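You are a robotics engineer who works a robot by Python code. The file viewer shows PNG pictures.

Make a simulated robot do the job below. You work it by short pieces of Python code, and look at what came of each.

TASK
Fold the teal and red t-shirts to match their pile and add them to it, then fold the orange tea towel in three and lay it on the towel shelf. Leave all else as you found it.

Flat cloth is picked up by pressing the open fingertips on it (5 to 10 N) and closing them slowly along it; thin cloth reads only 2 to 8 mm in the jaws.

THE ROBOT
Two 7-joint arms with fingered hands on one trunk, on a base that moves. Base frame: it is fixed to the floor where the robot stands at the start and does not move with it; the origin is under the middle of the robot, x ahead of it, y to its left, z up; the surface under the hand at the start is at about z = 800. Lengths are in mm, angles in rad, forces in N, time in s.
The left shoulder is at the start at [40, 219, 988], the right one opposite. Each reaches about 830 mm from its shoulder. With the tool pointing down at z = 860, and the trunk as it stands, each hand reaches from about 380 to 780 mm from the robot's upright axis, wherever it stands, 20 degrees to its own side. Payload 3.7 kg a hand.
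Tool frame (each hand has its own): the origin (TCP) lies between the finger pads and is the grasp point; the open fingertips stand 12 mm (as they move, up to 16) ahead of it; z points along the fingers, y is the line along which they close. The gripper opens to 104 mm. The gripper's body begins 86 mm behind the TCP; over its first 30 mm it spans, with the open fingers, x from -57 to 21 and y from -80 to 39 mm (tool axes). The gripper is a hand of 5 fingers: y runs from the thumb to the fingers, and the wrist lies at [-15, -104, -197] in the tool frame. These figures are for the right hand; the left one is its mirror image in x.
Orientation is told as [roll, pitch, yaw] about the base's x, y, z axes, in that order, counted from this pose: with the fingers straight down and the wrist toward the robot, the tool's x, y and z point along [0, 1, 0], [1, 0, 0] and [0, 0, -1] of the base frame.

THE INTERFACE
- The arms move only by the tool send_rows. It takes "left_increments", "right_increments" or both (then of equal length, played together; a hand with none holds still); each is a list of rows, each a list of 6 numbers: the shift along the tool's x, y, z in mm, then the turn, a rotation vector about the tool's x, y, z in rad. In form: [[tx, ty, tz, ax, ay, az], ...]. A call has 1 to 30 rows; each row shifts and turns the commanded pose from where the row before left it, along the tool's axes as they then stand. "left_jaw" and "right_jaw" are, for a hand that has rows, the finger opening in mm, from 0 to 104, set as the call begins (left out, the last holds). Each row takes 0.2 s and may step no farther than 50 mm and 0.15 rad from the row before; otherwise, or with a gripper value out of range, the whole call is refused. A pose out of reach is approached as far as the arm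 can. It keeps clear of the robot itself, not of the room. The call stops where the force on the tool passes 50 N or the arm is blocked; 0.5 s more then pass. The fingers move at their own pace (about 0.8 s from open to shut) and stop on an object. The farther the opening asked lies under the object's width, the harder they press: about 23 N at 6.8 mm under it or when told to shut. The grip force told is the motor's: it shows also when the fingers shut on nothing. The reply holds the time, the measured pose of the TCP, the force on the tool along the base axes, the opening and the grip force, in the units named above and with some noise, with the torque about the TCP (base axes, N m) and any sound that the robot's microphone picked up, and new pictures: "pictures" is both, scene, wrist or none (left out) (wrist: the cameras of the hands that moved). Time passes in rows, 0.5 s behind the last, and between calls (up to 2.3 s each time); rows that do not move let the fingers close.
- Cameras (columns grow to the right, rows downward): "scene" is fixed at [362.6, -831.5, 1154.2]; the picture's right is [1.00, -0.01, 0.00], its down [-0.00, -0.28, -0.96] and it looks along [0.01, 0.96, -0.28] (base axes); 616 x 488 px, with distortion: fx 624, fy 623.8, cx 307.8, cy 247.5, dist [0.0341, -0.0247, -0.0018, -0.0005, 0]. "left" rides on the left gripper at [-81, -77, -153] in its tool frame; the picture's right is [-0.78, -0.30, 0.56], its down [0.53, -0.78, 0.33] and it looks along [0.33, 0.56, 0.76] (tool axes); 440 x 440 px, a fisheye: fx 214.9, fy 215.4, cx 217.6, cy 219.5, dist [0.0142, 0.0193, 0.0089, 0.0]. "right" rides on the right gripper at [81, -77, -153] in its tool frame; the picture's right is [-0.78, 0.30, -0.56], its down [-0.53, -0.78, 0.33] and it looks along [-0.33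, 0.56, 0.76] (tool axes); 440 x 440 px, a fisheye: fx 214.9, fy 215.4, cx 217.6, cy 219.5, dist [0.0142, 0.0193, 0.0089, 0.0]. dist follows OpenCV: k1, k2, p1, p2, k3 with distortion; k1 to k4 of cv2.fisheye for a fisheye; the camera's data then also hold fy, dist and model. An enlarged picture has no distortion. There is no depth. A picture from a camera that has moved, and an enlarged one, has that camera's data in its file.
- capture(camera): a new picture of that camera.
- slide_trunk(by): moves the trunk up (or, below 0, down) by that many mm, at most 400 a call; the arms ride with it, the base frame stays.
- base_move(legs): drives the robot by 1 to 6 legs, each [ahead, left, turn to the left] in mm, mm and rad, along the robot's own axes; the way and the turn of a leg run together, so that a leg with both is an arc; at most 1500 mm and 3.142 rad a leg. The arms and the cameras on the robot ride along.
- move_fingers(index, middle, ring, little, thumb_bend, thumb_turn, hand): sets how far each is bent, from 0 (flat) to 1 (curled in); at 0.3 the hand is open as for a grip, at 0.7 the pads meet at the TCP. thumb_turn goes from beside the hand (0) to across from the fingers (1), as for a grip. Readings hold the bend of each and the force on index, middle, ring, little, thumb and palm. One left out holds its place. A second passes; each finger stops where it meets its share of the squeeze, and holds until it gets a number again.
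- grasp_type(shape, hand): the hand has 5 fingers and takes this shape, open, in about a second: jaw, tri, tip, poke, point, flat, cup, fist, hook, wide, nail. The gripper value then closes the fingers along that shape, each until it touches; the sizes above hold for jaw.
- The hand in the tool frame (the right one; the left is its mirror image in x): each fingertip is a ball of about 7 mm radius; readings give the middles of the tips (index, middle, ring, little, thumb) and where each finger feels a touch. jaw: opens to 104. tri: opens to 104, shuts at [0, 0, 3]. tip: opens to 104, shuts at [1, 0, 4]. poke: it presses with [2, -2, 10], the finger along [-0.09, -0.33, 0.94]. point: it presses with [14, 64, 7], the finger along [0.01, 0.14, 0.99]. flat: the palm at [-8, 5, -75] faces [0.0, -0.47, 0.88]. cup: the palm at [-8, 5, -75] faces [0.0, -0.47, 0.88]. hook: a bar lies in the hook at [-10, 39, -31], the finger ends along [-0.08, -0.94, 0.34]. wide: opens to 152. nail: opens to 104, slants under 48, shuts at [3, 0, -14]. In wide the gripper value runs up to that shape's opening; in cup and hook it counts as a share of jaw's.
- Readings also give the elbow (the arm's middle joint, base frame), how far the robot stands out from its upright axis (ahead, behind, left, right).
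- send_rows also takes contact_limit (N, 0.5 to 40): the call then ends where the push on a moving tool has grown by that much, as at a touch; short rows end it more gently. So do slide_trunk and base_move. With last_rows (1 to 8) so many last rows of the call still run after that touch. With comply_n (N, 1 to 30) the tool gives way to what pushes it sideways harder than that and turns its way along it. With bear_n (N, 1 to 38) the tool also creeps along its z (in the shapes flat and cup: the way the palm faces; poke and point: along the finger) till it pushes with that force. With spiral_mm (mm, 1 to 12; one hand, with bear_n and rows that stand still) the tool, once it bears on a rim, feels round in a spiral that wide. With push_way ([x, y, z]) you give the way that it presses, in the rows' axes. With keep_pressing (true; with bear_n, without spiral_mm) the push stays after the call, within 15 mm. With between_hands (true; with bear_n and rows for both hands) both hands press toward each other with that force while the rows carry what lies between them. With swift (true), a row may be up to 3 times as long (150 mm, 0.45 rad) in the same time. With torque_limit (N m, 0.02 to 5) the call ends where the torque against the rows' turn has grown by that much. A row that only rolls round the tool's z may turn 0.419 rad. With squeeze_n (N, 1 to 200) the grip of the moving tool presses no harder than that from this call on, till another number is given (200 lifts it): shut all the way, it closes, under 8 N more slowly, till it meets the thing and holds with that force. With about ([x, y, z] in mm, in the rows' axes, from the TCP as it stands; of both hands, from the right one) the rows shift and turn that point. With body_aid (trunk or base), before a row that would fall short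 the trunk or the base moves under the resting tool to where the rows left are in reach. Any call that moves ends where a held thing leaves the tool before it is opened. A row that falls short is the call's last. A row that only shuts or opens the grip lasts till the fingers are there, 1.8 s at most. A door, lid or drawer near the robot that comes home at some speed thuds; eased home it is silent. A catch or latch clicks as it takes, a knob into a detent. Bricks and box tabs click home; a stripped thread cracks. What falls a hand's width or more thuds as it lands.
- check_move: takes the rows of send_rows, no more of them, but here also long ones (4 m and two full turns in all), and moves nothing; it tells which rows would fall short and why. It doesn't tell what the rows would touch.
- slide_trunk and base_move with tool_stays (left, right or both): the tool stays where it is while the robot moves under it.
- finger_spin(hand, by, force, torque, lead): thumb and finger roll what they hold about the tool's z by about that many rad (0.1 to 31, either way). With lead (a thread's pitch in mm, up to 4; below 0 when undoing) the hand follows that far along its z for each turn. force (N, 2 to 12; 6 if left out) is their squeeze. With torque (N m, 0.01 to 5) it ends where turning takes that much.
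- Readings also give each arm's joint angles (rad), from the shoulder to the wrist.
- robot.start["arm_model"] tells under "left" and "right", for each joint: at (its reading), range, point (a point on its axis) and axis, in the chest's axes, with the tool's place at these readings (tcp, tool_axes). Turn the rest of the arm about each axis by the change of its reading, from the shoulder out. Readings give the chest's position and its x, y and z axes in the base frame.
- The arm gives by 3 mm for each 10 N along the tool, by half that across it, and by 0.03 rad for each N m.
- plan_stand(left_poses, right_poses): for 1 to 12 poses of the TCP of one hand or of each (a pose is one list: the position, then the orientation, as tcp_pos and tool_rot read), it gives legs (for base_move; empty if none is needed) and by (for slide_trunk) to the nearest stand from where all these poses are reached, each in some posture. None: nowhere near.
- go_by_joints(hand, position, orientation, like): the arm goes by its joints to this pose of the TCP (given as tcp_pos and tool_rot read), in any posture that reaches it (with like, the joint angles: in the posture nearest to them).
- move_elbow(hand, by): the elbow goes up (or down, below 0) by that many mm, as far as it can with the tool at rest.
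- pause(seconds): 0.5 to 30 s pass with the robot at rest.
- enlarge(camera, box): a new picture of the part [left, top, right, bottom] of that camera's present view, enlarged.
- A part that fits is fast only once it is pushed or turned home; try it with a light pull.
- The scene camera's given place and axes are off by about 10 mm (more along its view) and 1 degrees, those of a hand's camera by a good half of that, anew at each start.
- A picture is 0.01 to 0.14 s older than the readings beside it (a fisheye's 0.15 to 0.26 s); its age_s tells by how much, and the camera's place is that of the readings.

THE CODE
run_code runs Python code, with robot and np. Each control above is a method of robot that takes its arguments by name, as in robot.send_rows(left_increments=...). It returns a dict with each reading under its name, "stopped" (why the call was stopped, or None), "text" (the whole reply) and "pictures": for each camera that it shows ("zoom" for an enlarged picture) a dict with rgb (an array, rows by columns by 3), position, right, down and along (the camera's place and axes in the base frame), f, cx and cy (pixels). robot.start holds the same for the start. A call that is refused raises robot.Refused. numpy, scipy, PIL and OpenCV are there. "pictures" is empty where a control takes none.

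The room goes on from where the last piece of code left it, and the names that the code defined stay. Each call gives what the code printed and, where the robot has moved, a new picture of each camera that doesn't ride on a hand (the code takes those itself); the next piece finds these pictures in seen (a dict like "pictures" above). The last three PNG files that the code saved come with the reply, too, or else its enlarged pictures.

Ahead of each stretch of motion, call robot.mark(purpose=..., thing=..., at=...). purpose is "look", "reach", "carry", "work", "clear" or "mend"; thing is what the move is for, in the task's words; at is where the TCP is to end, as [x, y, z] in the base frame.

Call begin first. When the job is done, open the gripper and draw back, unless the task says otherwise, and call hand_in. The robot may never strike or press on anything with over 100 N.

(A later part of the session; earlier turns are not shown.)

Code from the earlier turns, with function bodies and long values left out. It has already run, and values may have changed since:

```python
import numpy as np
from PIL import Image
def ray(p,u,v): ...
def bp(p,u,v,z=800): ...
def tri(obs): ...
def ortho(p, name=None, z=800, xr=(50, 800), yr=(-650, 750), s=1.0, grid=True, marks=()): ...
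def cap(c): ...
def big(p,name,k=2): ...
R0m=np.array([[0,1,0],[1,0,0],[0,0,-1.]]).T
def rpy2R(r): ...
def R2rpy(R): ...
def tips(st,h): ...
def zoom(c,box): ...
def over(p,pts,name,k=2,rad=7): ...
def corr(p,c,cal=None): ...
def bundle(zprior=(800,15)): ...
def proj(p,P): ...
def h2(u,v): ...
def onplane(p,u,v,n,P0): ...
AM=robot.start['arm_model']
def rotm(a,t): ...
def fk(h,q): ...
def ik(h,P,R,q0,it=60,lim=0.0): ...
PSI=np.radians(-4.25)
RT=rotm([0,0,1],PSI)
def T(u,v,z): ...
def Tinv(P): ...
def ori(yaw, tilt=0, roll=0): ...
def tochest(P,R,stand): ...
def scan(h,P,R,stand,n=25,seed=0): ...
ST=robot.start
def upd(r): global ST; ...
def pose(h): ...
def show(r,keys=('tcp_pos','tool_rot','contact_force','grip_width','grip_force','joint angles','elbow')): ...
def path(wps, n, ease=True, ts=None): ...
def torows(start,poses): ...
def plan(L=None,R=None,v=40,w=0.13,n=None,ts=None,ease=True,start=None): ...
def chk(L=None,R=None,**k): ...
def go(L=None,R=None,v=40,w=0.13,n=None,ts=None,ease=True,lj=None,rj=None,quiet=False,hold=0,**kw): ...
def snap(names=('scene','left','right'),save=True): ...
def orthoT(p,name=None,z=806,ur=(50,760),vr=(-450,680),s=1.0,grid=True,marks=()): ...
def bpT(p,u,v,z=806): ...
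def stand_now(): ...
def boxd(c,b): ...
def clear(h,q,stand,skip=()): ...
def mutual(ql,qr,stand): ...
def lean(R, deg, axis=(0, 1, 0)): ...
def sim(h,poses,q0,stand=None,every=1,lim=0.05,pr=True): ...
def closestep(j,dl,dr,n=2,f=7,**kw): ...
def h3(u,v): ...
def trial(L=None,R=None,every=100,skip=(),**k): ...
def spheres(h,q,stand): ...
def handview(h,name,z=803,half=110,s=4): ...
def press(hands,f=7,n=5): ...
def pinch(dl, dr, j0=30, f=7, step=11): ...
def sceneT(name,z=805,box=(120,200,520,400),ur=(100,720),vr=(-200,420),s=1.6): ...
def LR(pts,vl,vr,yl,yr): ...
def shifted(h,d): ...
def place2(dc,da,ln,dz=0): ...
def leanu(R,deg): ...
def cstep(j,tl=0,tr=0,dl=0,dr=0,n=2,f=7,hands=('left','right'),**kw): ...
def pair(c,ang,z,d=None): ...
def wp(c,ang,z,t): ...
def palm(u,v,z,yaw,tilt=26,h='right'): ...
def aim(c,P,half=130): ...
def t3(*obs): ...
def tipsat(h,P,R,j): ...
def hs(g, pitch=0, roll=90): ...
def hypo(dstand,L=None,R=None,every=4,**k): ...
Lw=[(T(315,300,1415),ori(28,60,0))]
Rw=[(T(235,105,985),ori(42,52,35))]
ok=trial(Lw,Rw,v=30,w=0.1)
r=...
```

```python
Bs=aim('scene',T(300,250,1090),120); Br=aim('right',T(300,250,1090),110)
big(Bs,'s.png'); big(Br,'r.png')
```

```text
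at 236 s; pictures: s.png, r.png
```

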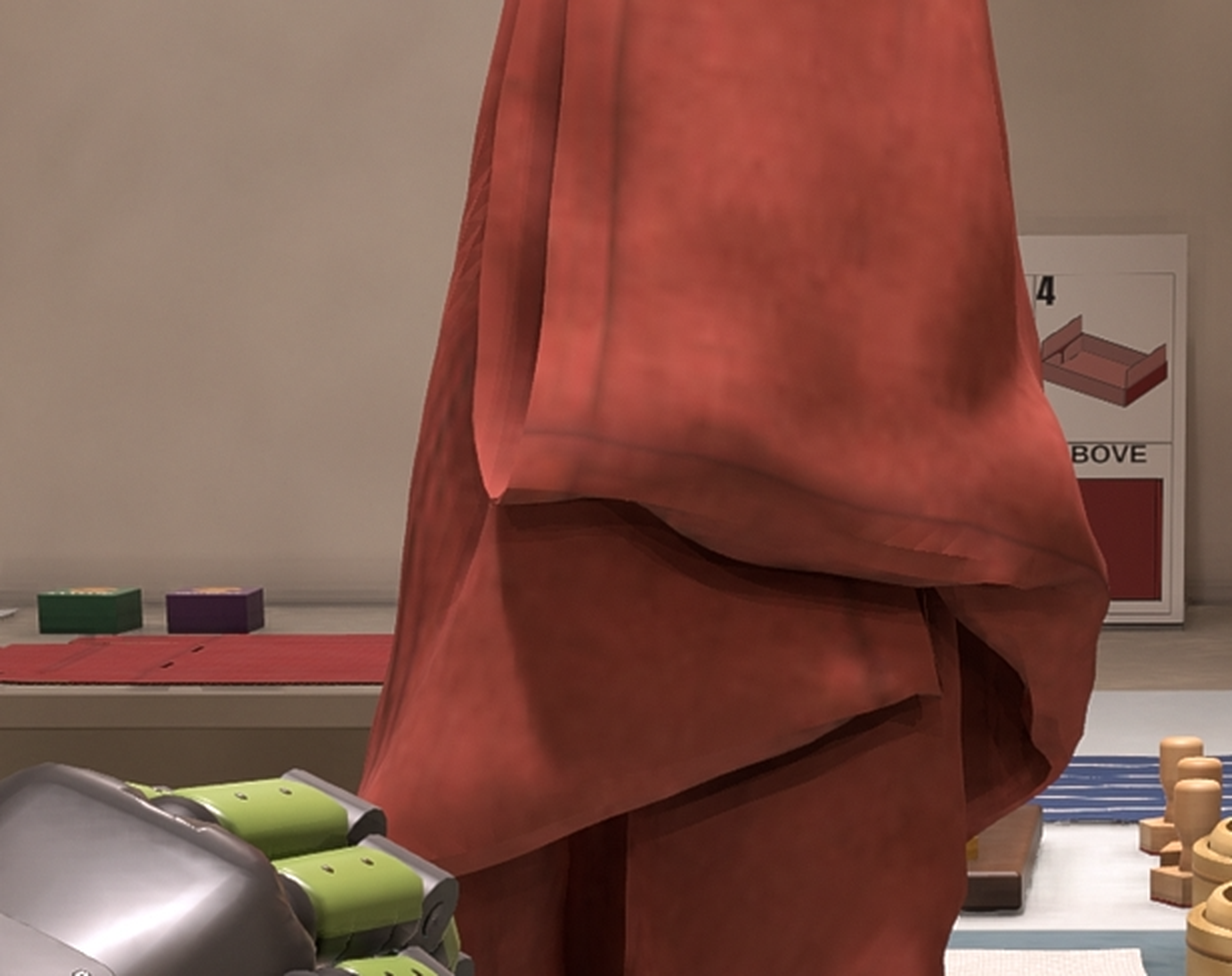

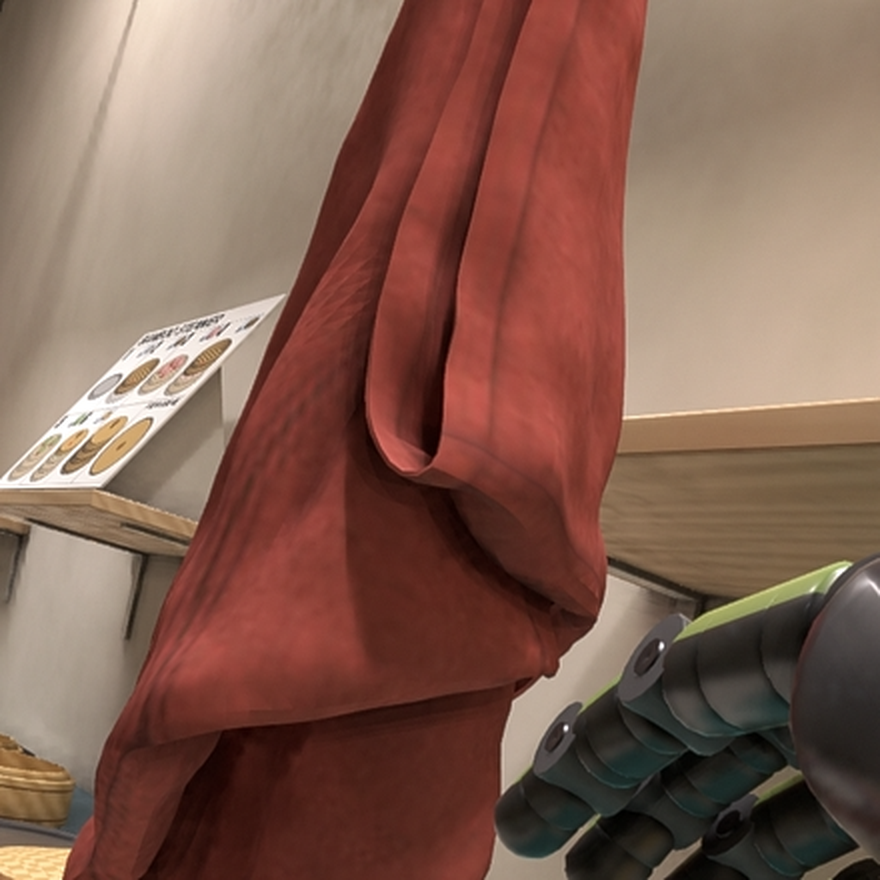

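```python
print('B',t3((Bs,497,500),(Br,412,475)))
print('cross',t3((Bs,597,437),(Br,489,452)))
print('outer',t3((Bs,527,428),(Br,441,434)))
print('sleeve tip',t3((Bs,940,695),(Br,550,675)))
def epi(pa,ua,va,pb,d0=150,d1=450):
    # points along the ray of pa's pixel, projected in pb (2x px)
    X=bpT(pa,ua,va,pa['position'][2]+ (50 if True else 0)); return X
def match(pa,ua,va,pb,curve):
    # intersect the epipolar line of pa's pixel with a polyline in pb (2x px)
    best=None
    c=np.array(curve,float)
    for i in range(len(c)-1):
        for t in np.linspace(0,1,40):
            q=c[i]*(1-t)+c[i+1]*t
            X,e=tri([(pa,*h2(ua,va)),(pb,*h2(*q))]); s=sum(np.linalg.norm(a) for a in e)
            if best is None or s<best[0]: best=(s,np.round(Tinv(X),1),np.round(q))
    return best
inner=[(410,200),(380,290),(367,380),(372,430),(390,465)]
outer=[(510,80),(480,180),(460,280),(445,380),(438,450)]
for p in [(478,300),(474,390),(483,470)]: print('inner',match(Bs,*p,Br,inner))
for p in [(552,180),(540,330),(527,420)]: print('outer',match(Bs,*p,Br,outer))
seam=[(441,434),(489,452),(540,483),(562,505),(570,540),(595,575)]
for p in [(660,452),(740,472),(820,492),(900,510)]: print('seam',match(Bs,*p,Br,seam))
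low=[(140,745),(250,727),(400,705),(540,678)]
for p in [(480,868),(600,820),(750,765)]: print('sleeve low',match(Bs,*p,Br,low))
```

```text
B (array([ 278.8,  237.6, 1088.3]), [[-0.0, -0.0], [0.0, 0.0]])
cross (array([ 298.2,  233.8, 1100.5]), [[-1.0, -2.0], [0.0, 1.0]])
outer (array([ 284.8,  238.3, 1101.4]), [[0.0, 0.0], [-0.0, -0.0]])
sleeve tip (array([ 360.4,  260.2, 1050.5]), [[-0.0, -2.0], [-0.0, 1.0]])
inner (np.float64(0.2), array([ 272.8,  264.4, 1123.7]), array([373., 341.]))
inner (np.float64(0.0), array([ 272.3,  258.1, 1107.4]), array([369., 398.]))
inner (np.float64(0.0), array([ 274.9,  248. , 1093.2]), array([384., 452.]))
outer (np.float64(0.323606797749979), array([ 288.8,  254.2, 1145.8]), array([460., 280.]))
outer (np.float64(0.516227766016838), array([ 286.7,  246.2, 1118.9]), array([446., 372.]))
outer (np.float64(0.0), array([ 284.7,  239.2, 1102.8]), array([440., 428.]))
seam (np.float64(0.2), array([ 310.8,  227.4, 1097.6]), array([536., 481.]))
seam (np.float64(0.2), array([ 325.3,  230.7, 1093.7]), array([563., 511.]))
seam (np.float64(0.0), array([ 339.3,  241.9, 1089.4]), array([570., 540.]))
seam (np.float64(0.2), array([ 353.9,  248.2, 1085.7]), array([588., 565.]))
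sleeve low (np.float64(0.2), array([ 270.3,  259.2, 1016.8]), array([281., 722.]))
sleeve low (np.float64(0.2), array([ 294.9,  252.1, 1027. ]), array([377., 708.]))
sleeve low (np.float64(0.2), array([ 323.7,  257.8, 1036.8]), array([454., 695.]))
at 236 s; pictures: none, as the robot has not moved
```

```python
Rb=hs(20,-5,62); PB=T(302,246,1108)
pre=PB-Rb[:,2]*58+np.array([0,0,-6])
print(Tinv(pre),tipsat('right',pre,Rb,44).tolist(),tipsat('right',PB,Rb,44).tolist())
Rw=[(T(222,180,1060),hs(28,12,52)),(pre,Rb)]
ok=trial(None,Rw,v=25,w=0.09); print(ok)
if ok[0] and ok[1]>25 and ok[2]>25:
    robot.mark(purpose='reach',thing='red t-shirt',at=PB.tolist())
    r=go(None,Rw,v=25,w=0.09,rj=44)
    Bs=aim('scene',T(280,250,1090),110); Br=aim('right',T(285,250,1100),80)
    big(Bs,'s.png'); big(Br,'r.png')
    print(np.round([Tinv(t) for t in tips(ST,'right')]))
```

```text
[ 247.70522521  226.2383181  1096.94496692] [[257.0, 205.0, 1116.0], [262.0, 198.0, 1101.0], [262.0, 190.0, 1086.0], [250.0, 178.0, 1071.0], [242.0, 252.0, 1083.0]] [[311.0, 225.0, 1127.0], [316.0, 218.0, 1112.0], [316.0, 209.0, 1097.0], [304.0, 197.0, 1082.0], [297.0, 272.0, 1094.0]]
clear {'right': ((64, 'fore', 'pile'), 0)} mutual ((166, 'upper', 'cam'), 20) end q {'right': [0.67, -0.13, -1.12, 1.8, 1.86, 1.47, -0.91]}
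21 rows; every row is in reach
right fingertips at the last pose, as now bent (base frame): [[273.0, 180.0, 1120.0], [276.0, 173.0, 1105.0], [276.0, 164.0, 1091.0], [267.0, 152.0, 1078.0], [258.0, 243.0, 1079.0]]
(True, 64, 166)
t 240.9 stopped: None base [-242.5, 166.5, -0.072] chest [-238.2, 166.7, 1114.6]
  left T [318.0, 303.0, 1415.0] tcp_pos=[339.9, 278.3, 1415.4] tool_rot=[-0.005, -1.046, 0.422] contact_force=[0.5, 0.3, -0.9] grip_width=6.0 grip_force=22.1 joint angles=[2.328, 0.37, -1.562, 1.492, 0.541, -1.684, 1.244] elbow=[42.3, 461.9, 1320.2]
  right T [247.0, 227.0, 1097.0] tcp_pos=[263.6, 208.2, 1097.3] tool_rot=[1.671, -0.488, -1.341] contact_force=[0.8, 0.0, -0.4] grip_width=44.7 grip_force=0.1 joint angles=[0.771, -0.089, -1.201, 1.801, 1.943, 1.58, -0.874] elbow=[7.5, -26.5, 895.5]
   right joints allow a turn about the tool's z of: [0.349, -3.491]
[[ 258.  207. 1117.]
 [ 262.  199. 1101.]
 [ 261.  191. 1088.]
 [ 254.  179. 1074.]
 [ 242.  253. 1084.]]
at 241 s; pictures: scene, s.png, r.png
```

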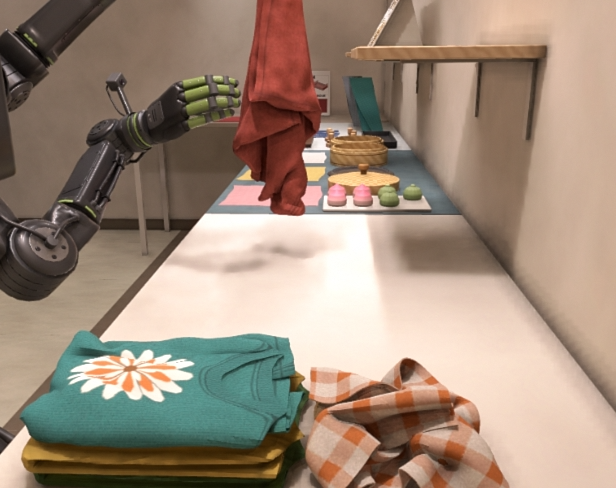

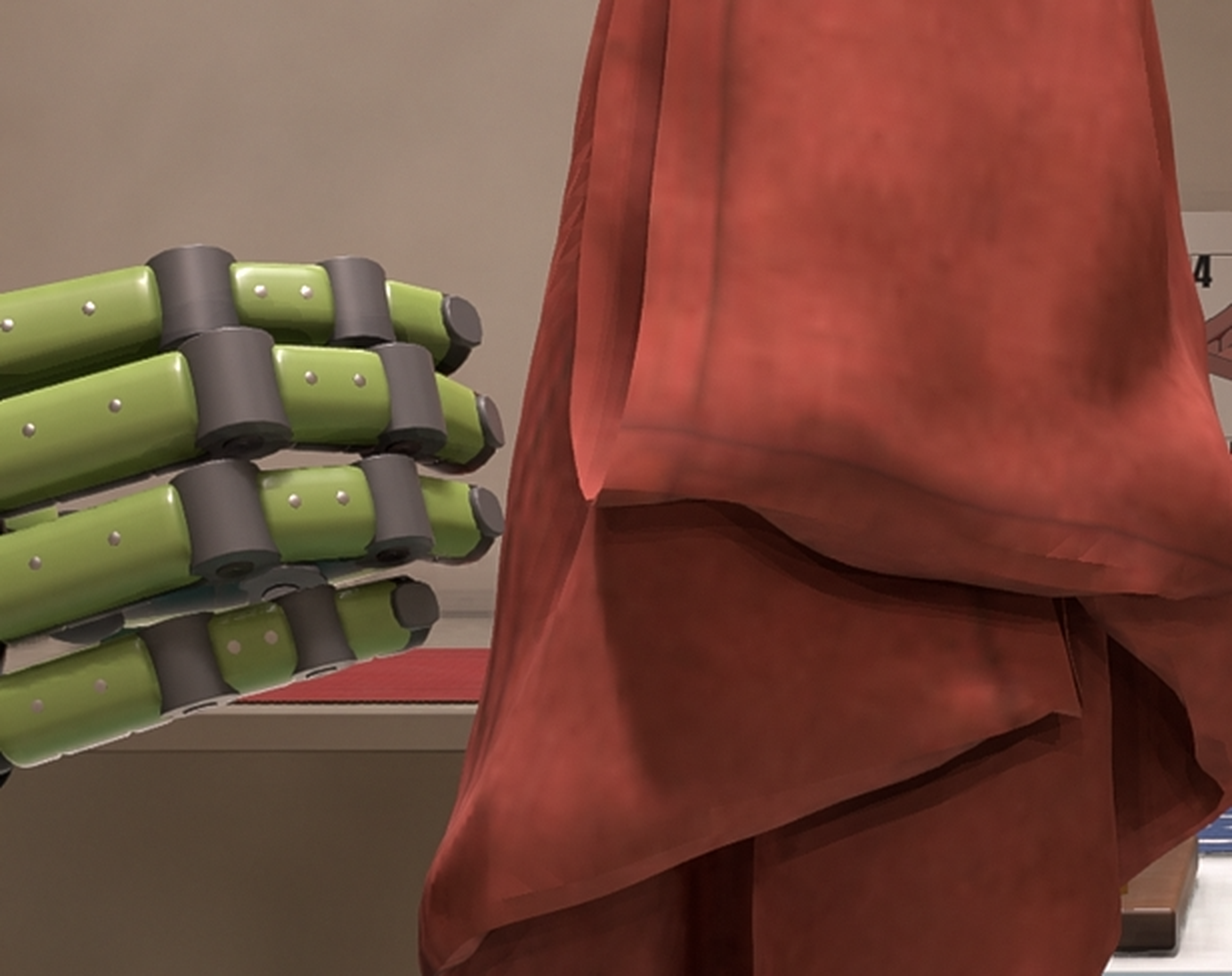

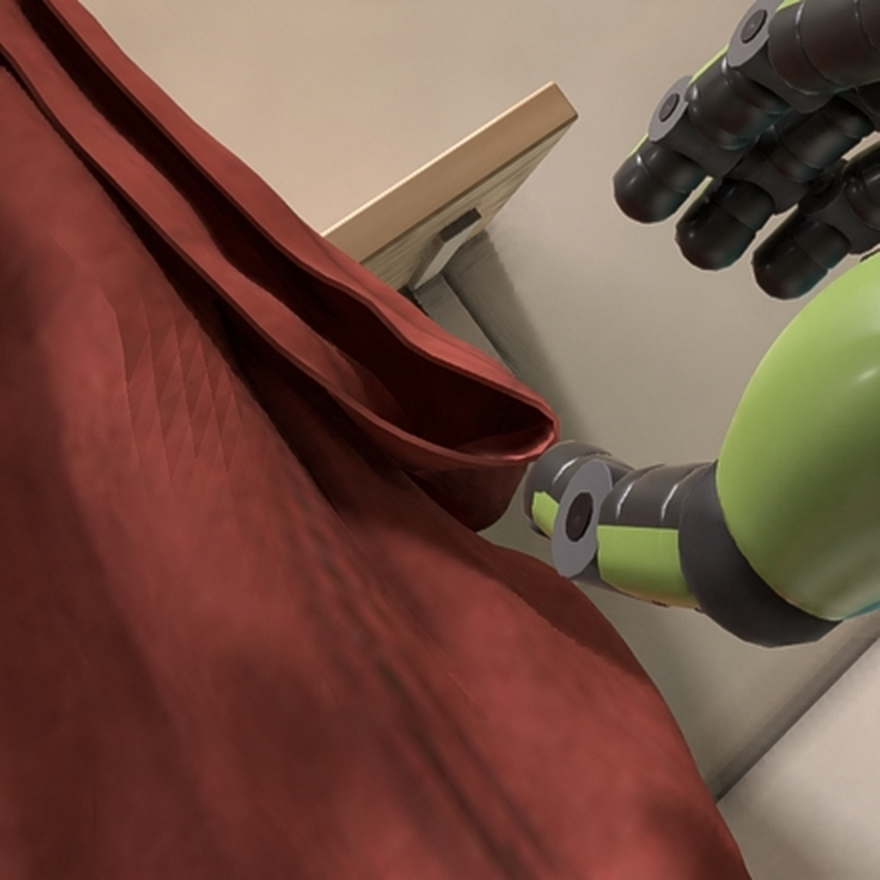

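```python
print('B',t3((Bs,590,502),(Br,553,440)))
inner=[(200,280),(260,340),(330,395),(400,440),(450,457),(500,461),(535,455)]
outer=[(250,235),(300,275),(400,340),(480,380),(530,402),(555,420)]
for p in [(578,300),(571,390),(578,470)]: print('inner',match(Bs,*p,Br,inner))
for p in [(652,180),(638,330),(623,420)]: print('outer',match(Bs,*p,Br,outer))
body=[(230,360),(280,440),(340,515),(400,600),(470,700),(560,820)]
for p in [(590,505),(540,630),(490,730)]: print('body',match(Bs,*p,Br,body))
from PIL import ImageDraw
im=Image.fromarray(Br['rgb']).resize((880,880)); d=ImageDraw.Draw(im)
P0=pose('right')[0]
for s in np.linspace(0,1,6):
    for k,t in enumerate(tips(ST,'right')[[0,1,4]]):
        x,y=proj(Br,t+(PB-P0)*s)*2; d.ellipse([x-4,y-4,x+4,y+4],outline='cyan')
im.save('r.png')
```

```text
B (array([ 275.6,  244.6, 1085.7]), [[-1.0, 6.0], [-3.0, -4.0]])
inner (np.float64(0.3414213562373095), array([ 270.8,  275. , 1120.5]), array([316., 384.]))
inner (np.float64(0.2), array([ 269.8,  269.6, 1105.3]), array([387., 432.]))
inner (np.float64(0.24142135623730954), array([ 271.8,  260.6, 1092.1]), array([465., 458.]))
outer (np.float64(0.24142135623730954), array([ 285.7,  265.2, 1140.8]), array([300., 275.]))
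outer (np.float64(0.0), array([ 283.7,  255.6, 1116. ]), array([410., 345.]))
outer (np.float64(0.1), array([ 281.6,  248.2, 1101.3]), array([483., 381.]))
body (np.float64(0.24142135623730954), array([ 270.4,  284.8, 1084.5]), array([383., 576.]))
body (np.float64(0.3414213562373095), array([ 260.7,  284.5, 1062.7]), array([459., 685.]))
body (np.float64(0.0), array([ 251.1,  283.7, 1044.9]), array([532., 783.]))
at 241 s; pictures: r.png
```

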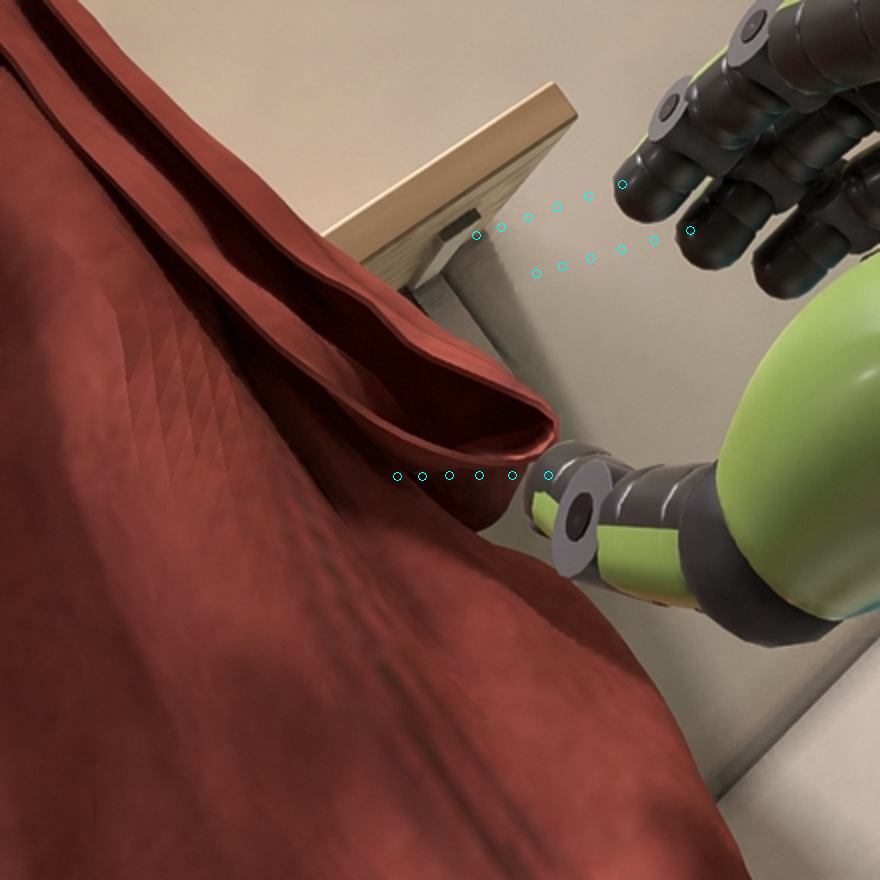

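```python
P0,R0=pose('right')
Rw=[(P0+RT@np.array([24,19,1.]),R0),(P0+RT@np.array([53,25,9.]),R0)]
ok=trial(None,Rw,v=14); print(ok)
if ok[0] and ok[1]>15:
    r=go(None,Rw,v=14)
    Bs=aim('scene',T(280,250,1090),110); Br=aim('right',T(295,255,1100),80)
    big(Bs,'s.png'); big(Br,'r.png')
    print(np.round([Tinv(t) for t in tips(ST,'right')]))
```

```text
clear {'right': ((70, 'elbow', 'table'), 0)} mutual ((165, 'upper', 'cam'), 0) end q {'right': [0.86, -0.16, -1.14, 1.56, 2.0, 1.49, -0.77]}
6 rows; every row is in reach
right fingertips at the last pose, as now bent (base frame): [[326.0, 208.0, 1125.0], [329.0, 200.0, 1111.0], [329.0, 192.0, 1097.0], [321.0, 180.0, 1083.0], [314.0, 256.0, 1093.0]]
(True, 70, 165)
t 242.5 stopped: None base [-242.5, 166.5, -0.072] chest [-237.8, 166.8, 1114.9]
  left T [318.0, 303.0, 1415.0] tcp_pos=[339.9, 278.6, 1415.3] tool_rot=[-0.005, -1.046, 0.422] contact_force=[0.4, 0.5, 0.4] grip_width=6.0 grip_force=22.0 joint angles=[2.328, 0.372, -1.562, 1.494, 0.541, -1.686, 1.246] elbow=[40.1, 463.2, 1325.3]
  right T [299.0, 252.0, 1106.0] tcp_pos=[316.9, 229.2, 1106.5] tool_rot=[1.671, -0.488, -1.341] contact_force=[-0.1, -0.3, -0.6] grip_width=44.7 grip_force=0.0 joint angles=[1.065, -0.096, -1.346, 1.573, 2.213, 1.691, -0.658] elbow=[61.7, -24.7, 967.4]
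   right joints allow a turn about the tool's z of: [0.873, -3.491]
[[ 309.  232. 1126.]
 [ 314.  224. 1110.]
 [ 313.  216. 1097.]
 [ 306.  204. 1084.]
 [ 293.  278. 1093.]]
at 243 s; pictures: scene, s.png, r.png
```

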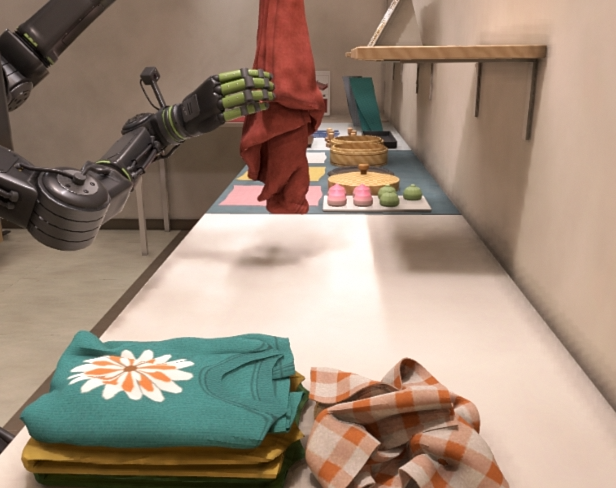

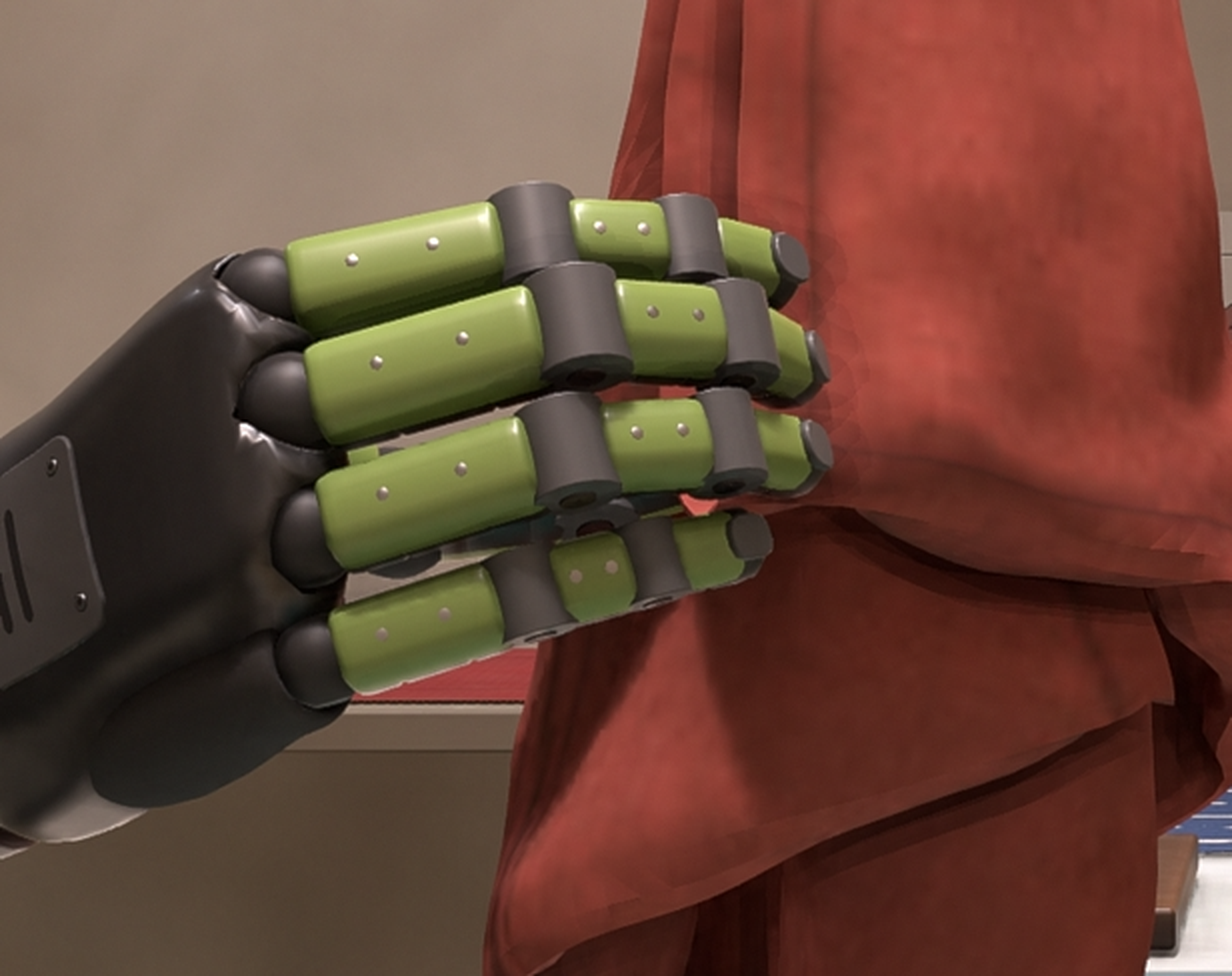

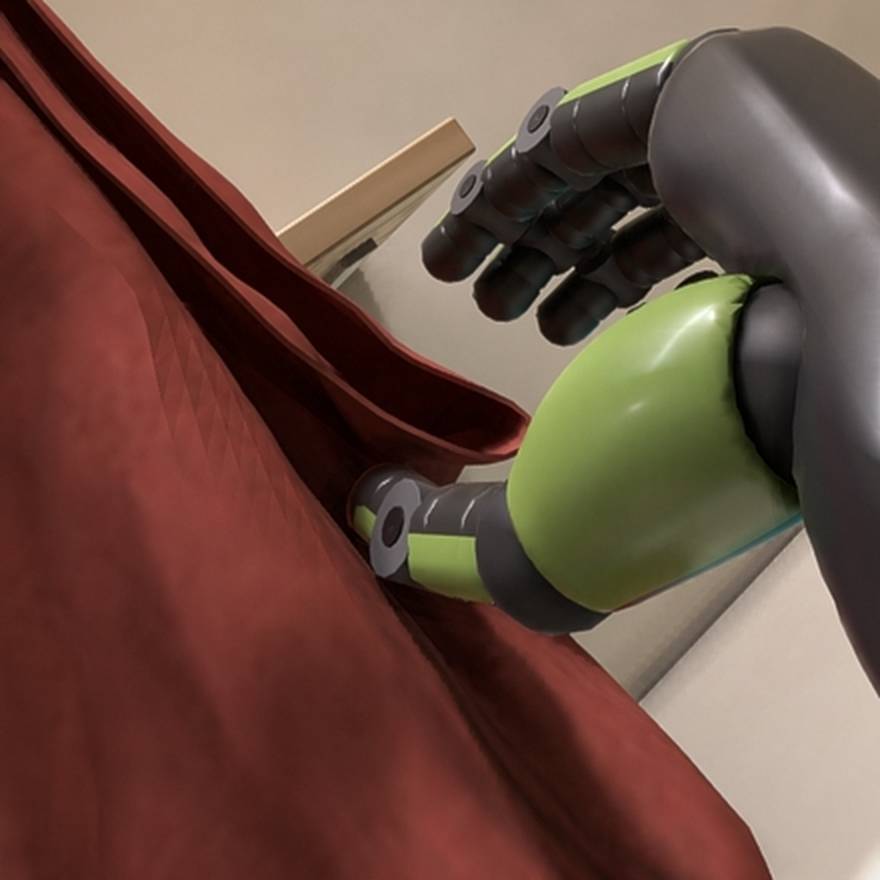

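```python
P0,R0=pose('right')
Rw=[(P0+RT@np.array([15,-6,0.]),R0)]
r=go(None,Rw,n=3,rj=34,quiet=True)
Bs=aim('scene',T(280,250,1090),110); Br=aim('right',T(305,255,1100),70)
big(Bs,'s.png'); big(Br,'r.png')
print(np.round([Tinv(t) for t in tips(ST,'right')]))
```

```text
[[ 322.  231. 1124.]
 [ 327.  222. 1110.]
 [ 328.  214. 1096.]
 [ 320.  203. 1081.]
 [ 311.  267. 1097.]]
at 246 s; pictures: scene, s.png, r.png
```

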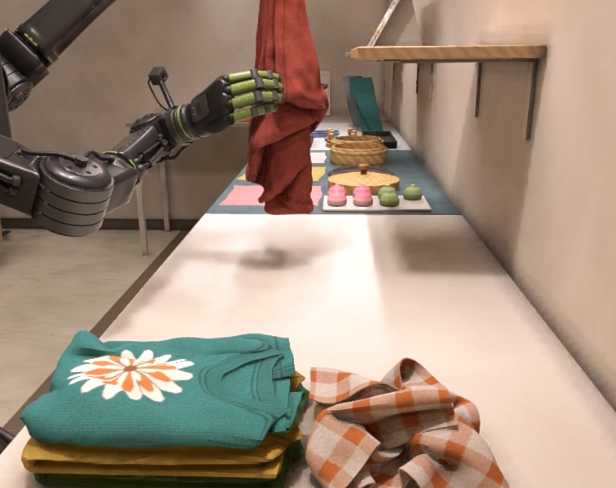

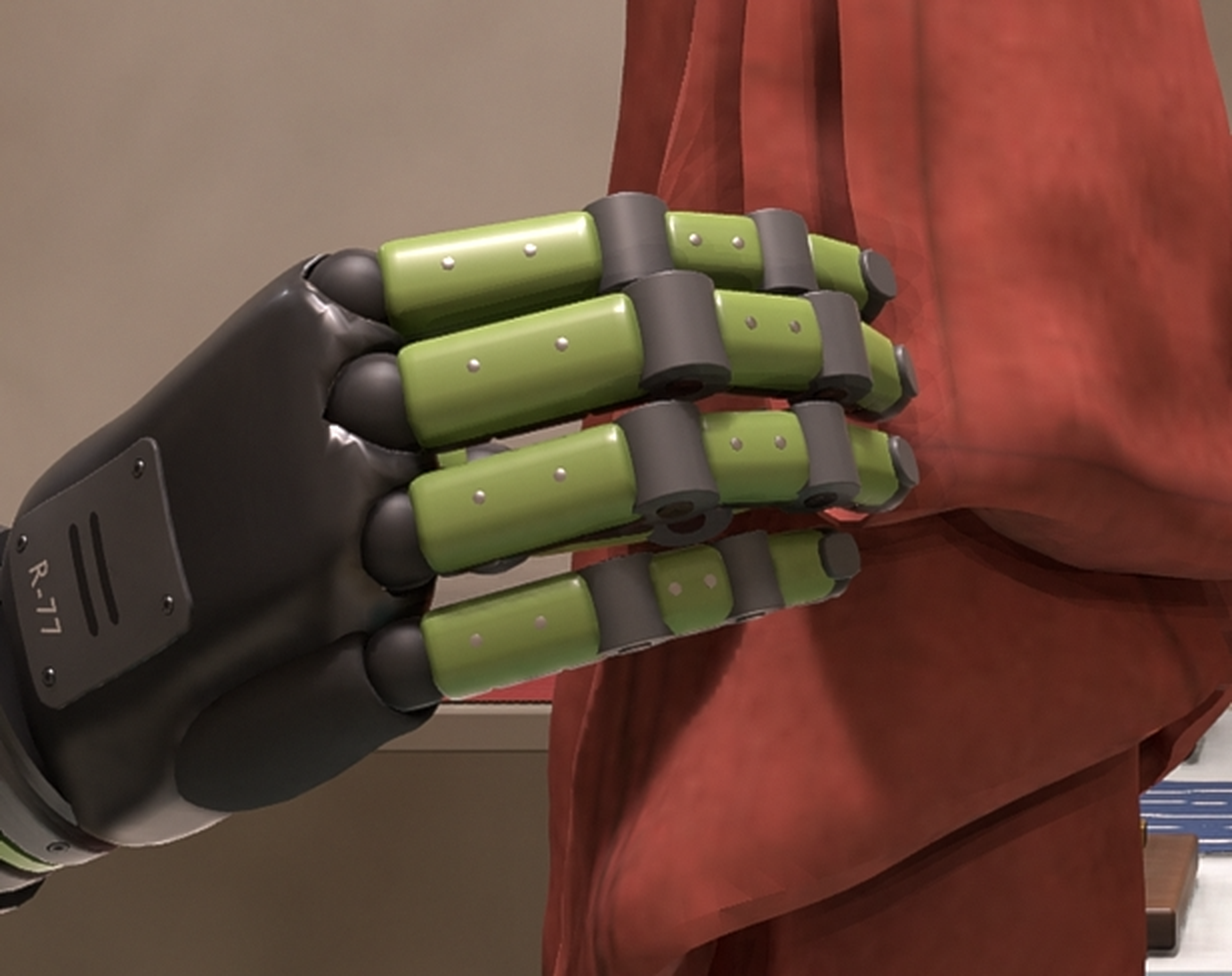

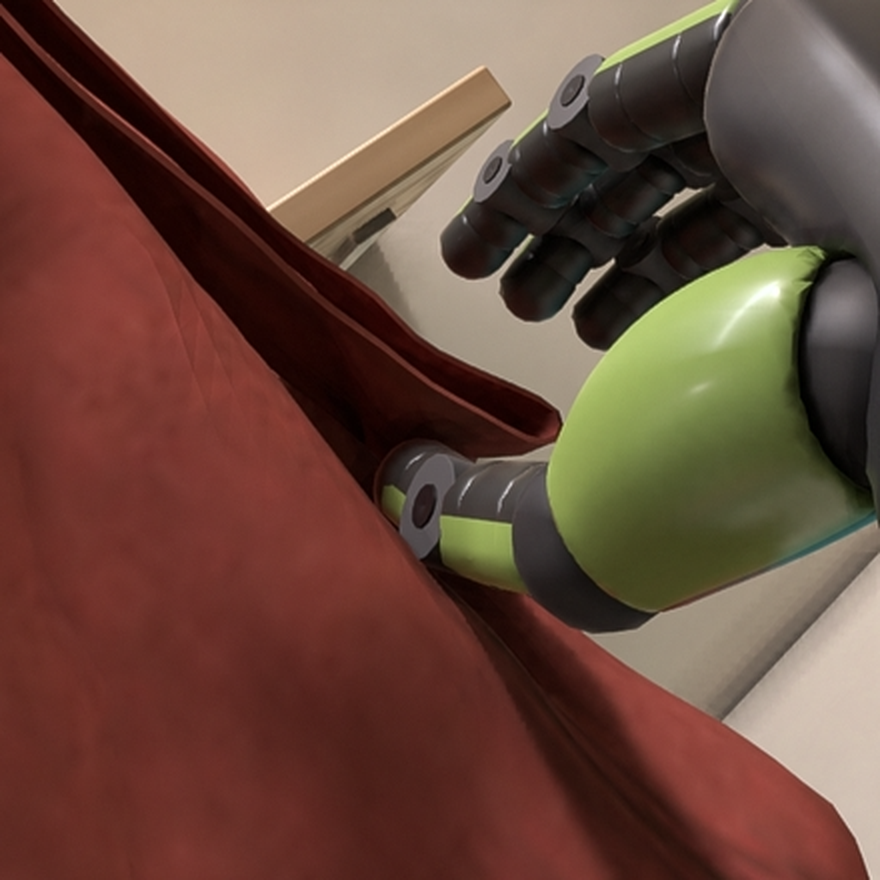

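```python
P0,R0=pose('right')
Rw=[(P0+RT@np.array([-9,-2,-19.]),R0)]
r=go(None,Rw,n=3,rj=44,quiet=True,hold=3)
Bs=aim('scene',T(280,250,1090),110); Br=aim('right',T(295,255,1095),70)
big(Bs,'s.png'); big(Br,'r.png')
print(np.round([Tinv(t) for t in tips(ST,'right')]))
```

```text
[[ 317.  225. 1108.]
 [ 321.  218. 1092.]
 [ 321.  209. 1078.]
 [ 314.  196. 1064.]
 [ 302.  271. 1074.]]
at 249 s; pictures: scene, s.png, r.png
```

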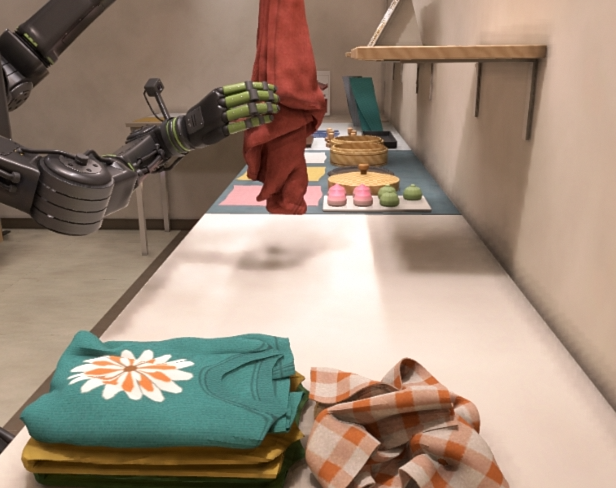

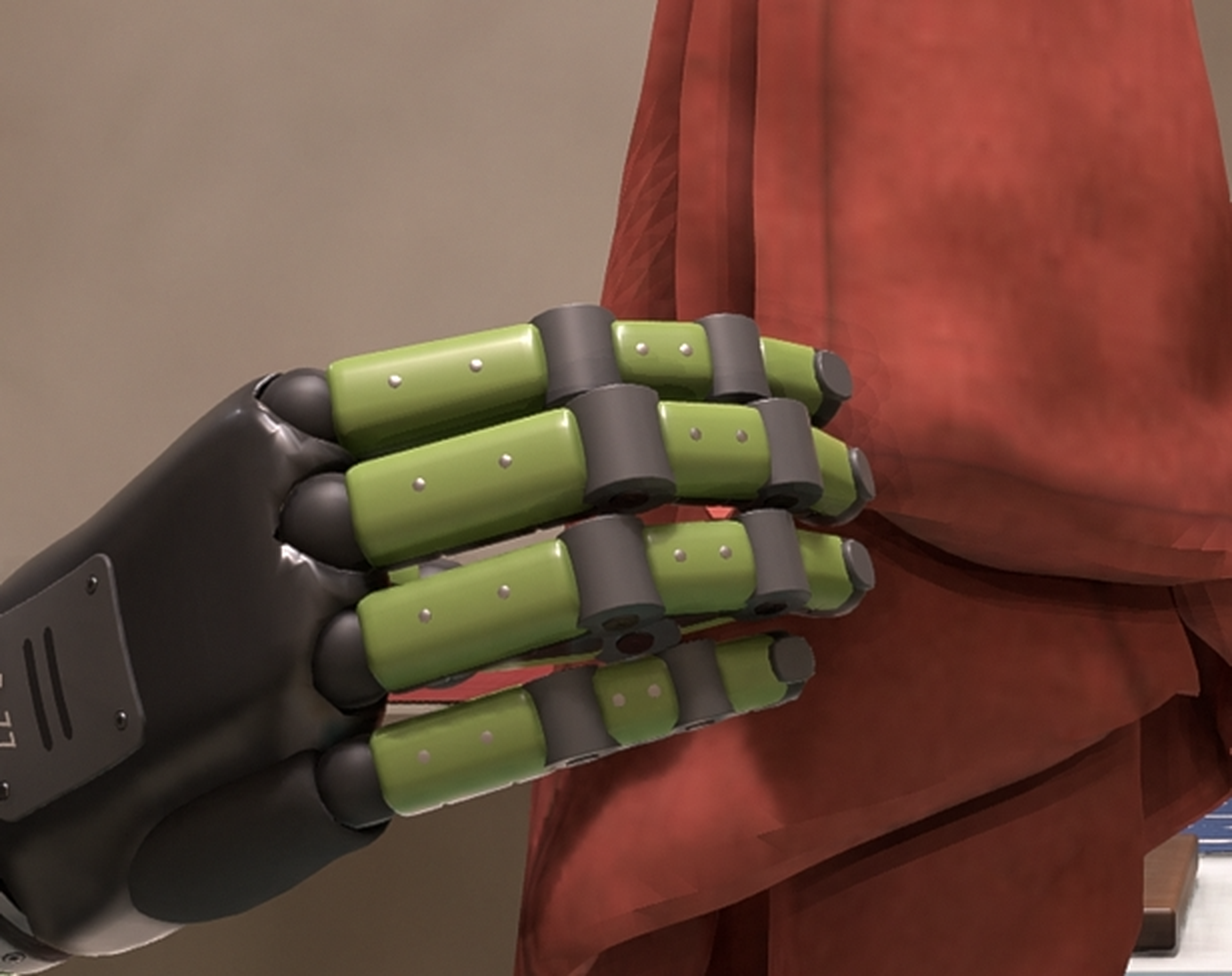

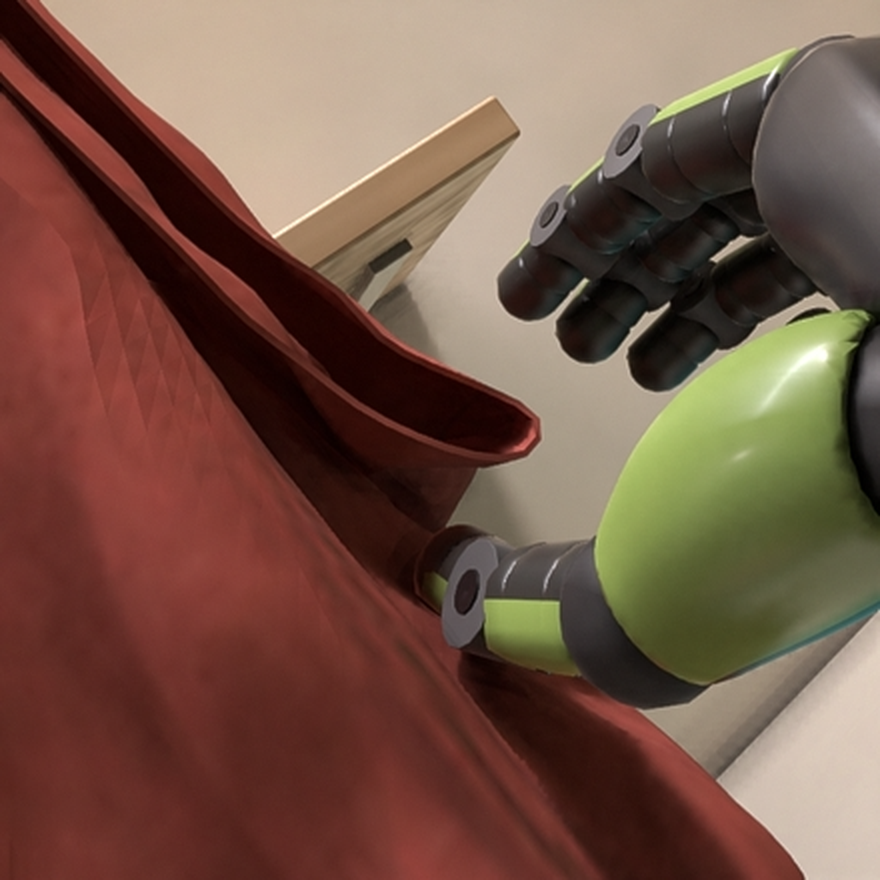

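```python
P0,R0=pose('right')
Rw=[(P0+RT@np.array([0,-16,0.]),R0)]
r=go(None,Rw,n=3,quiet=True,hold=2)
Bs=aim('scene',T(280,250,1090),110); Br=aim('right',T(295,250,1095),70)
big(Bs,'s.png'); big(Br,'r.png')
print(np.round([Tinv(t) for t in tips(ST,'right')]))
```

```text
[[ 316.  207. 1108.]
 [ 320.  200. 1092.]
 [ 321.  191. 1078.]
 [ 313.  178. 1064.]
 [ 301.  253. 1074.]]
at 252 s; pictures: scene, s.png, r.png
```

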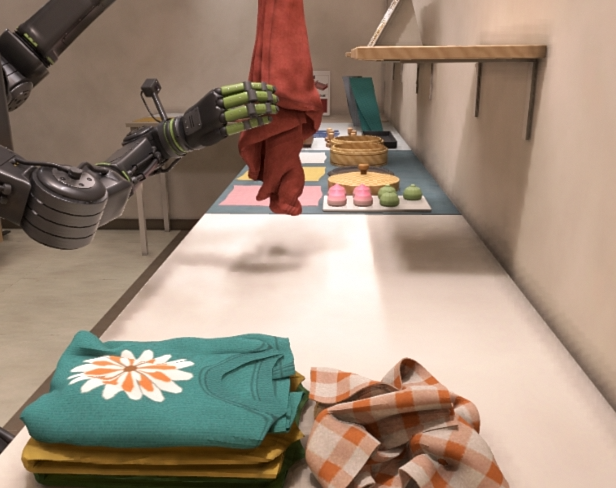

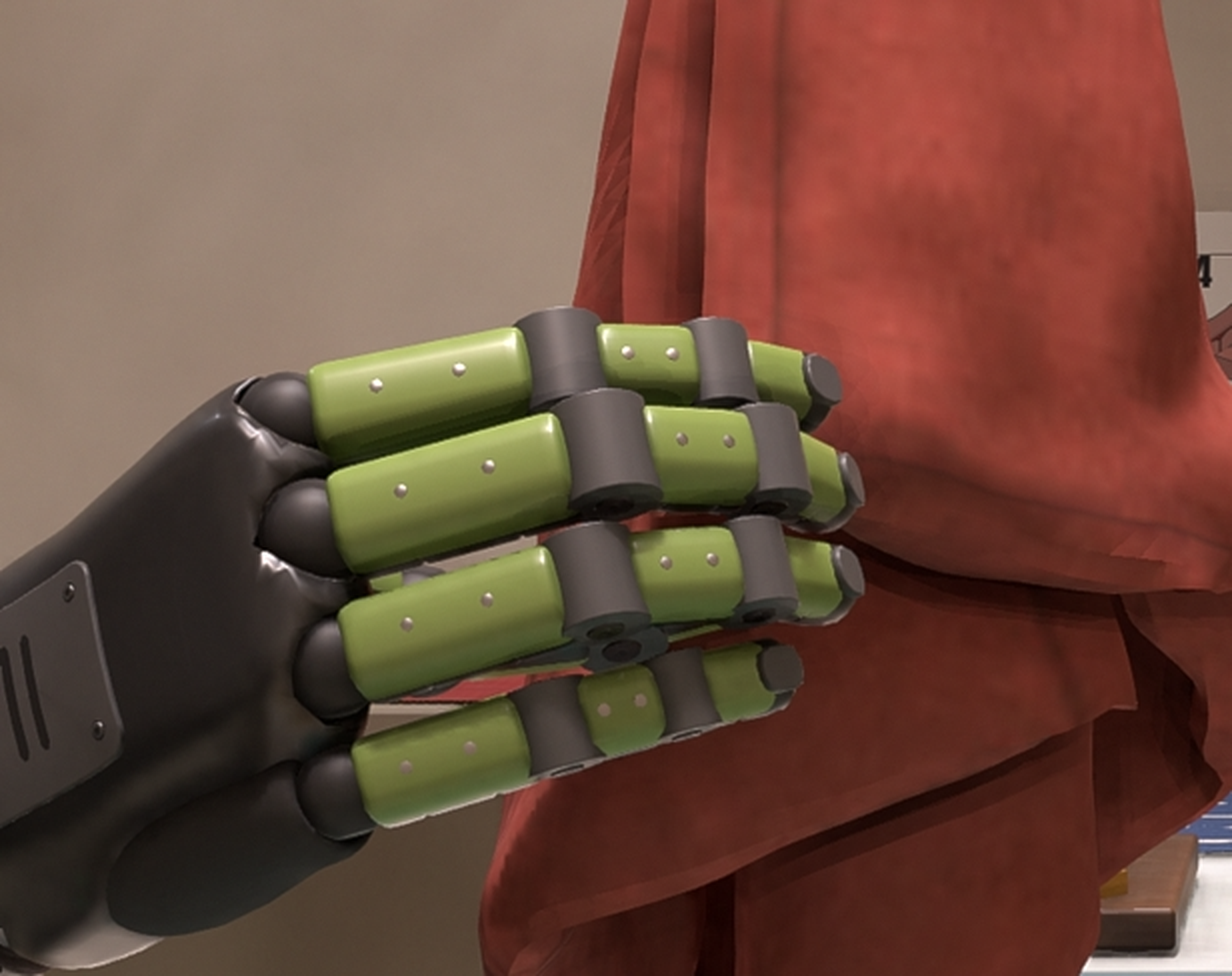

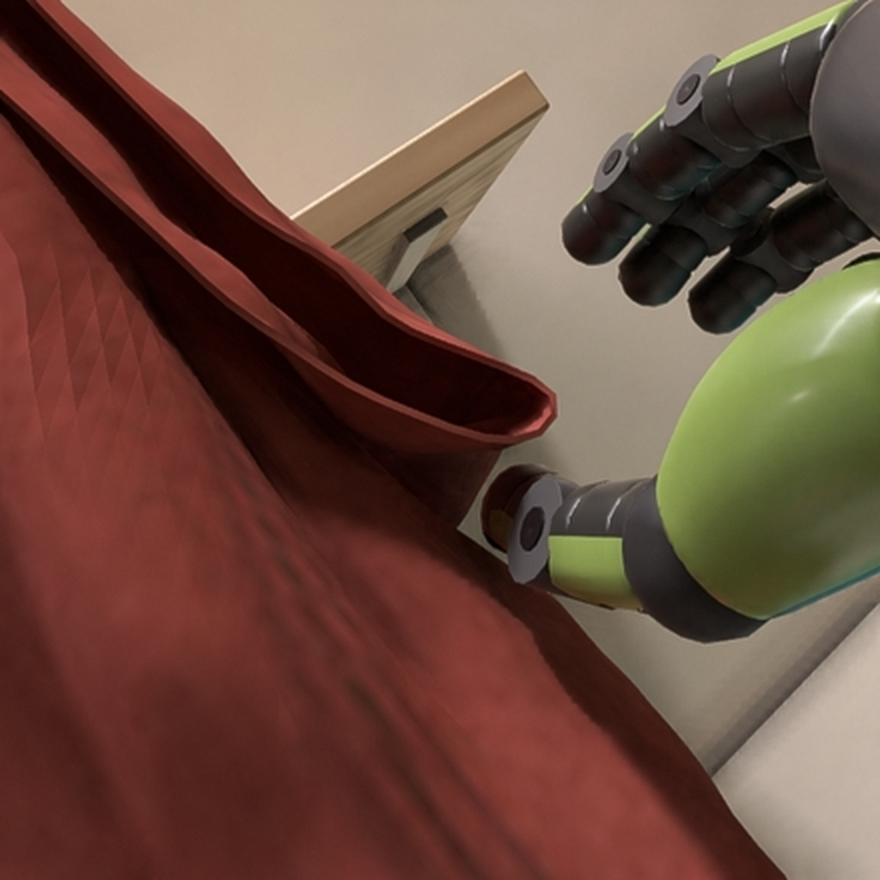

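```python
Bs=aim('scene',T(280,250,1090),110); Br=aim('right',T(295,250,1095),70)
big(Bs,'s.png'); big(Br,'r.png')
```

```text
at 252 s; pictures: s.png, r.png
```

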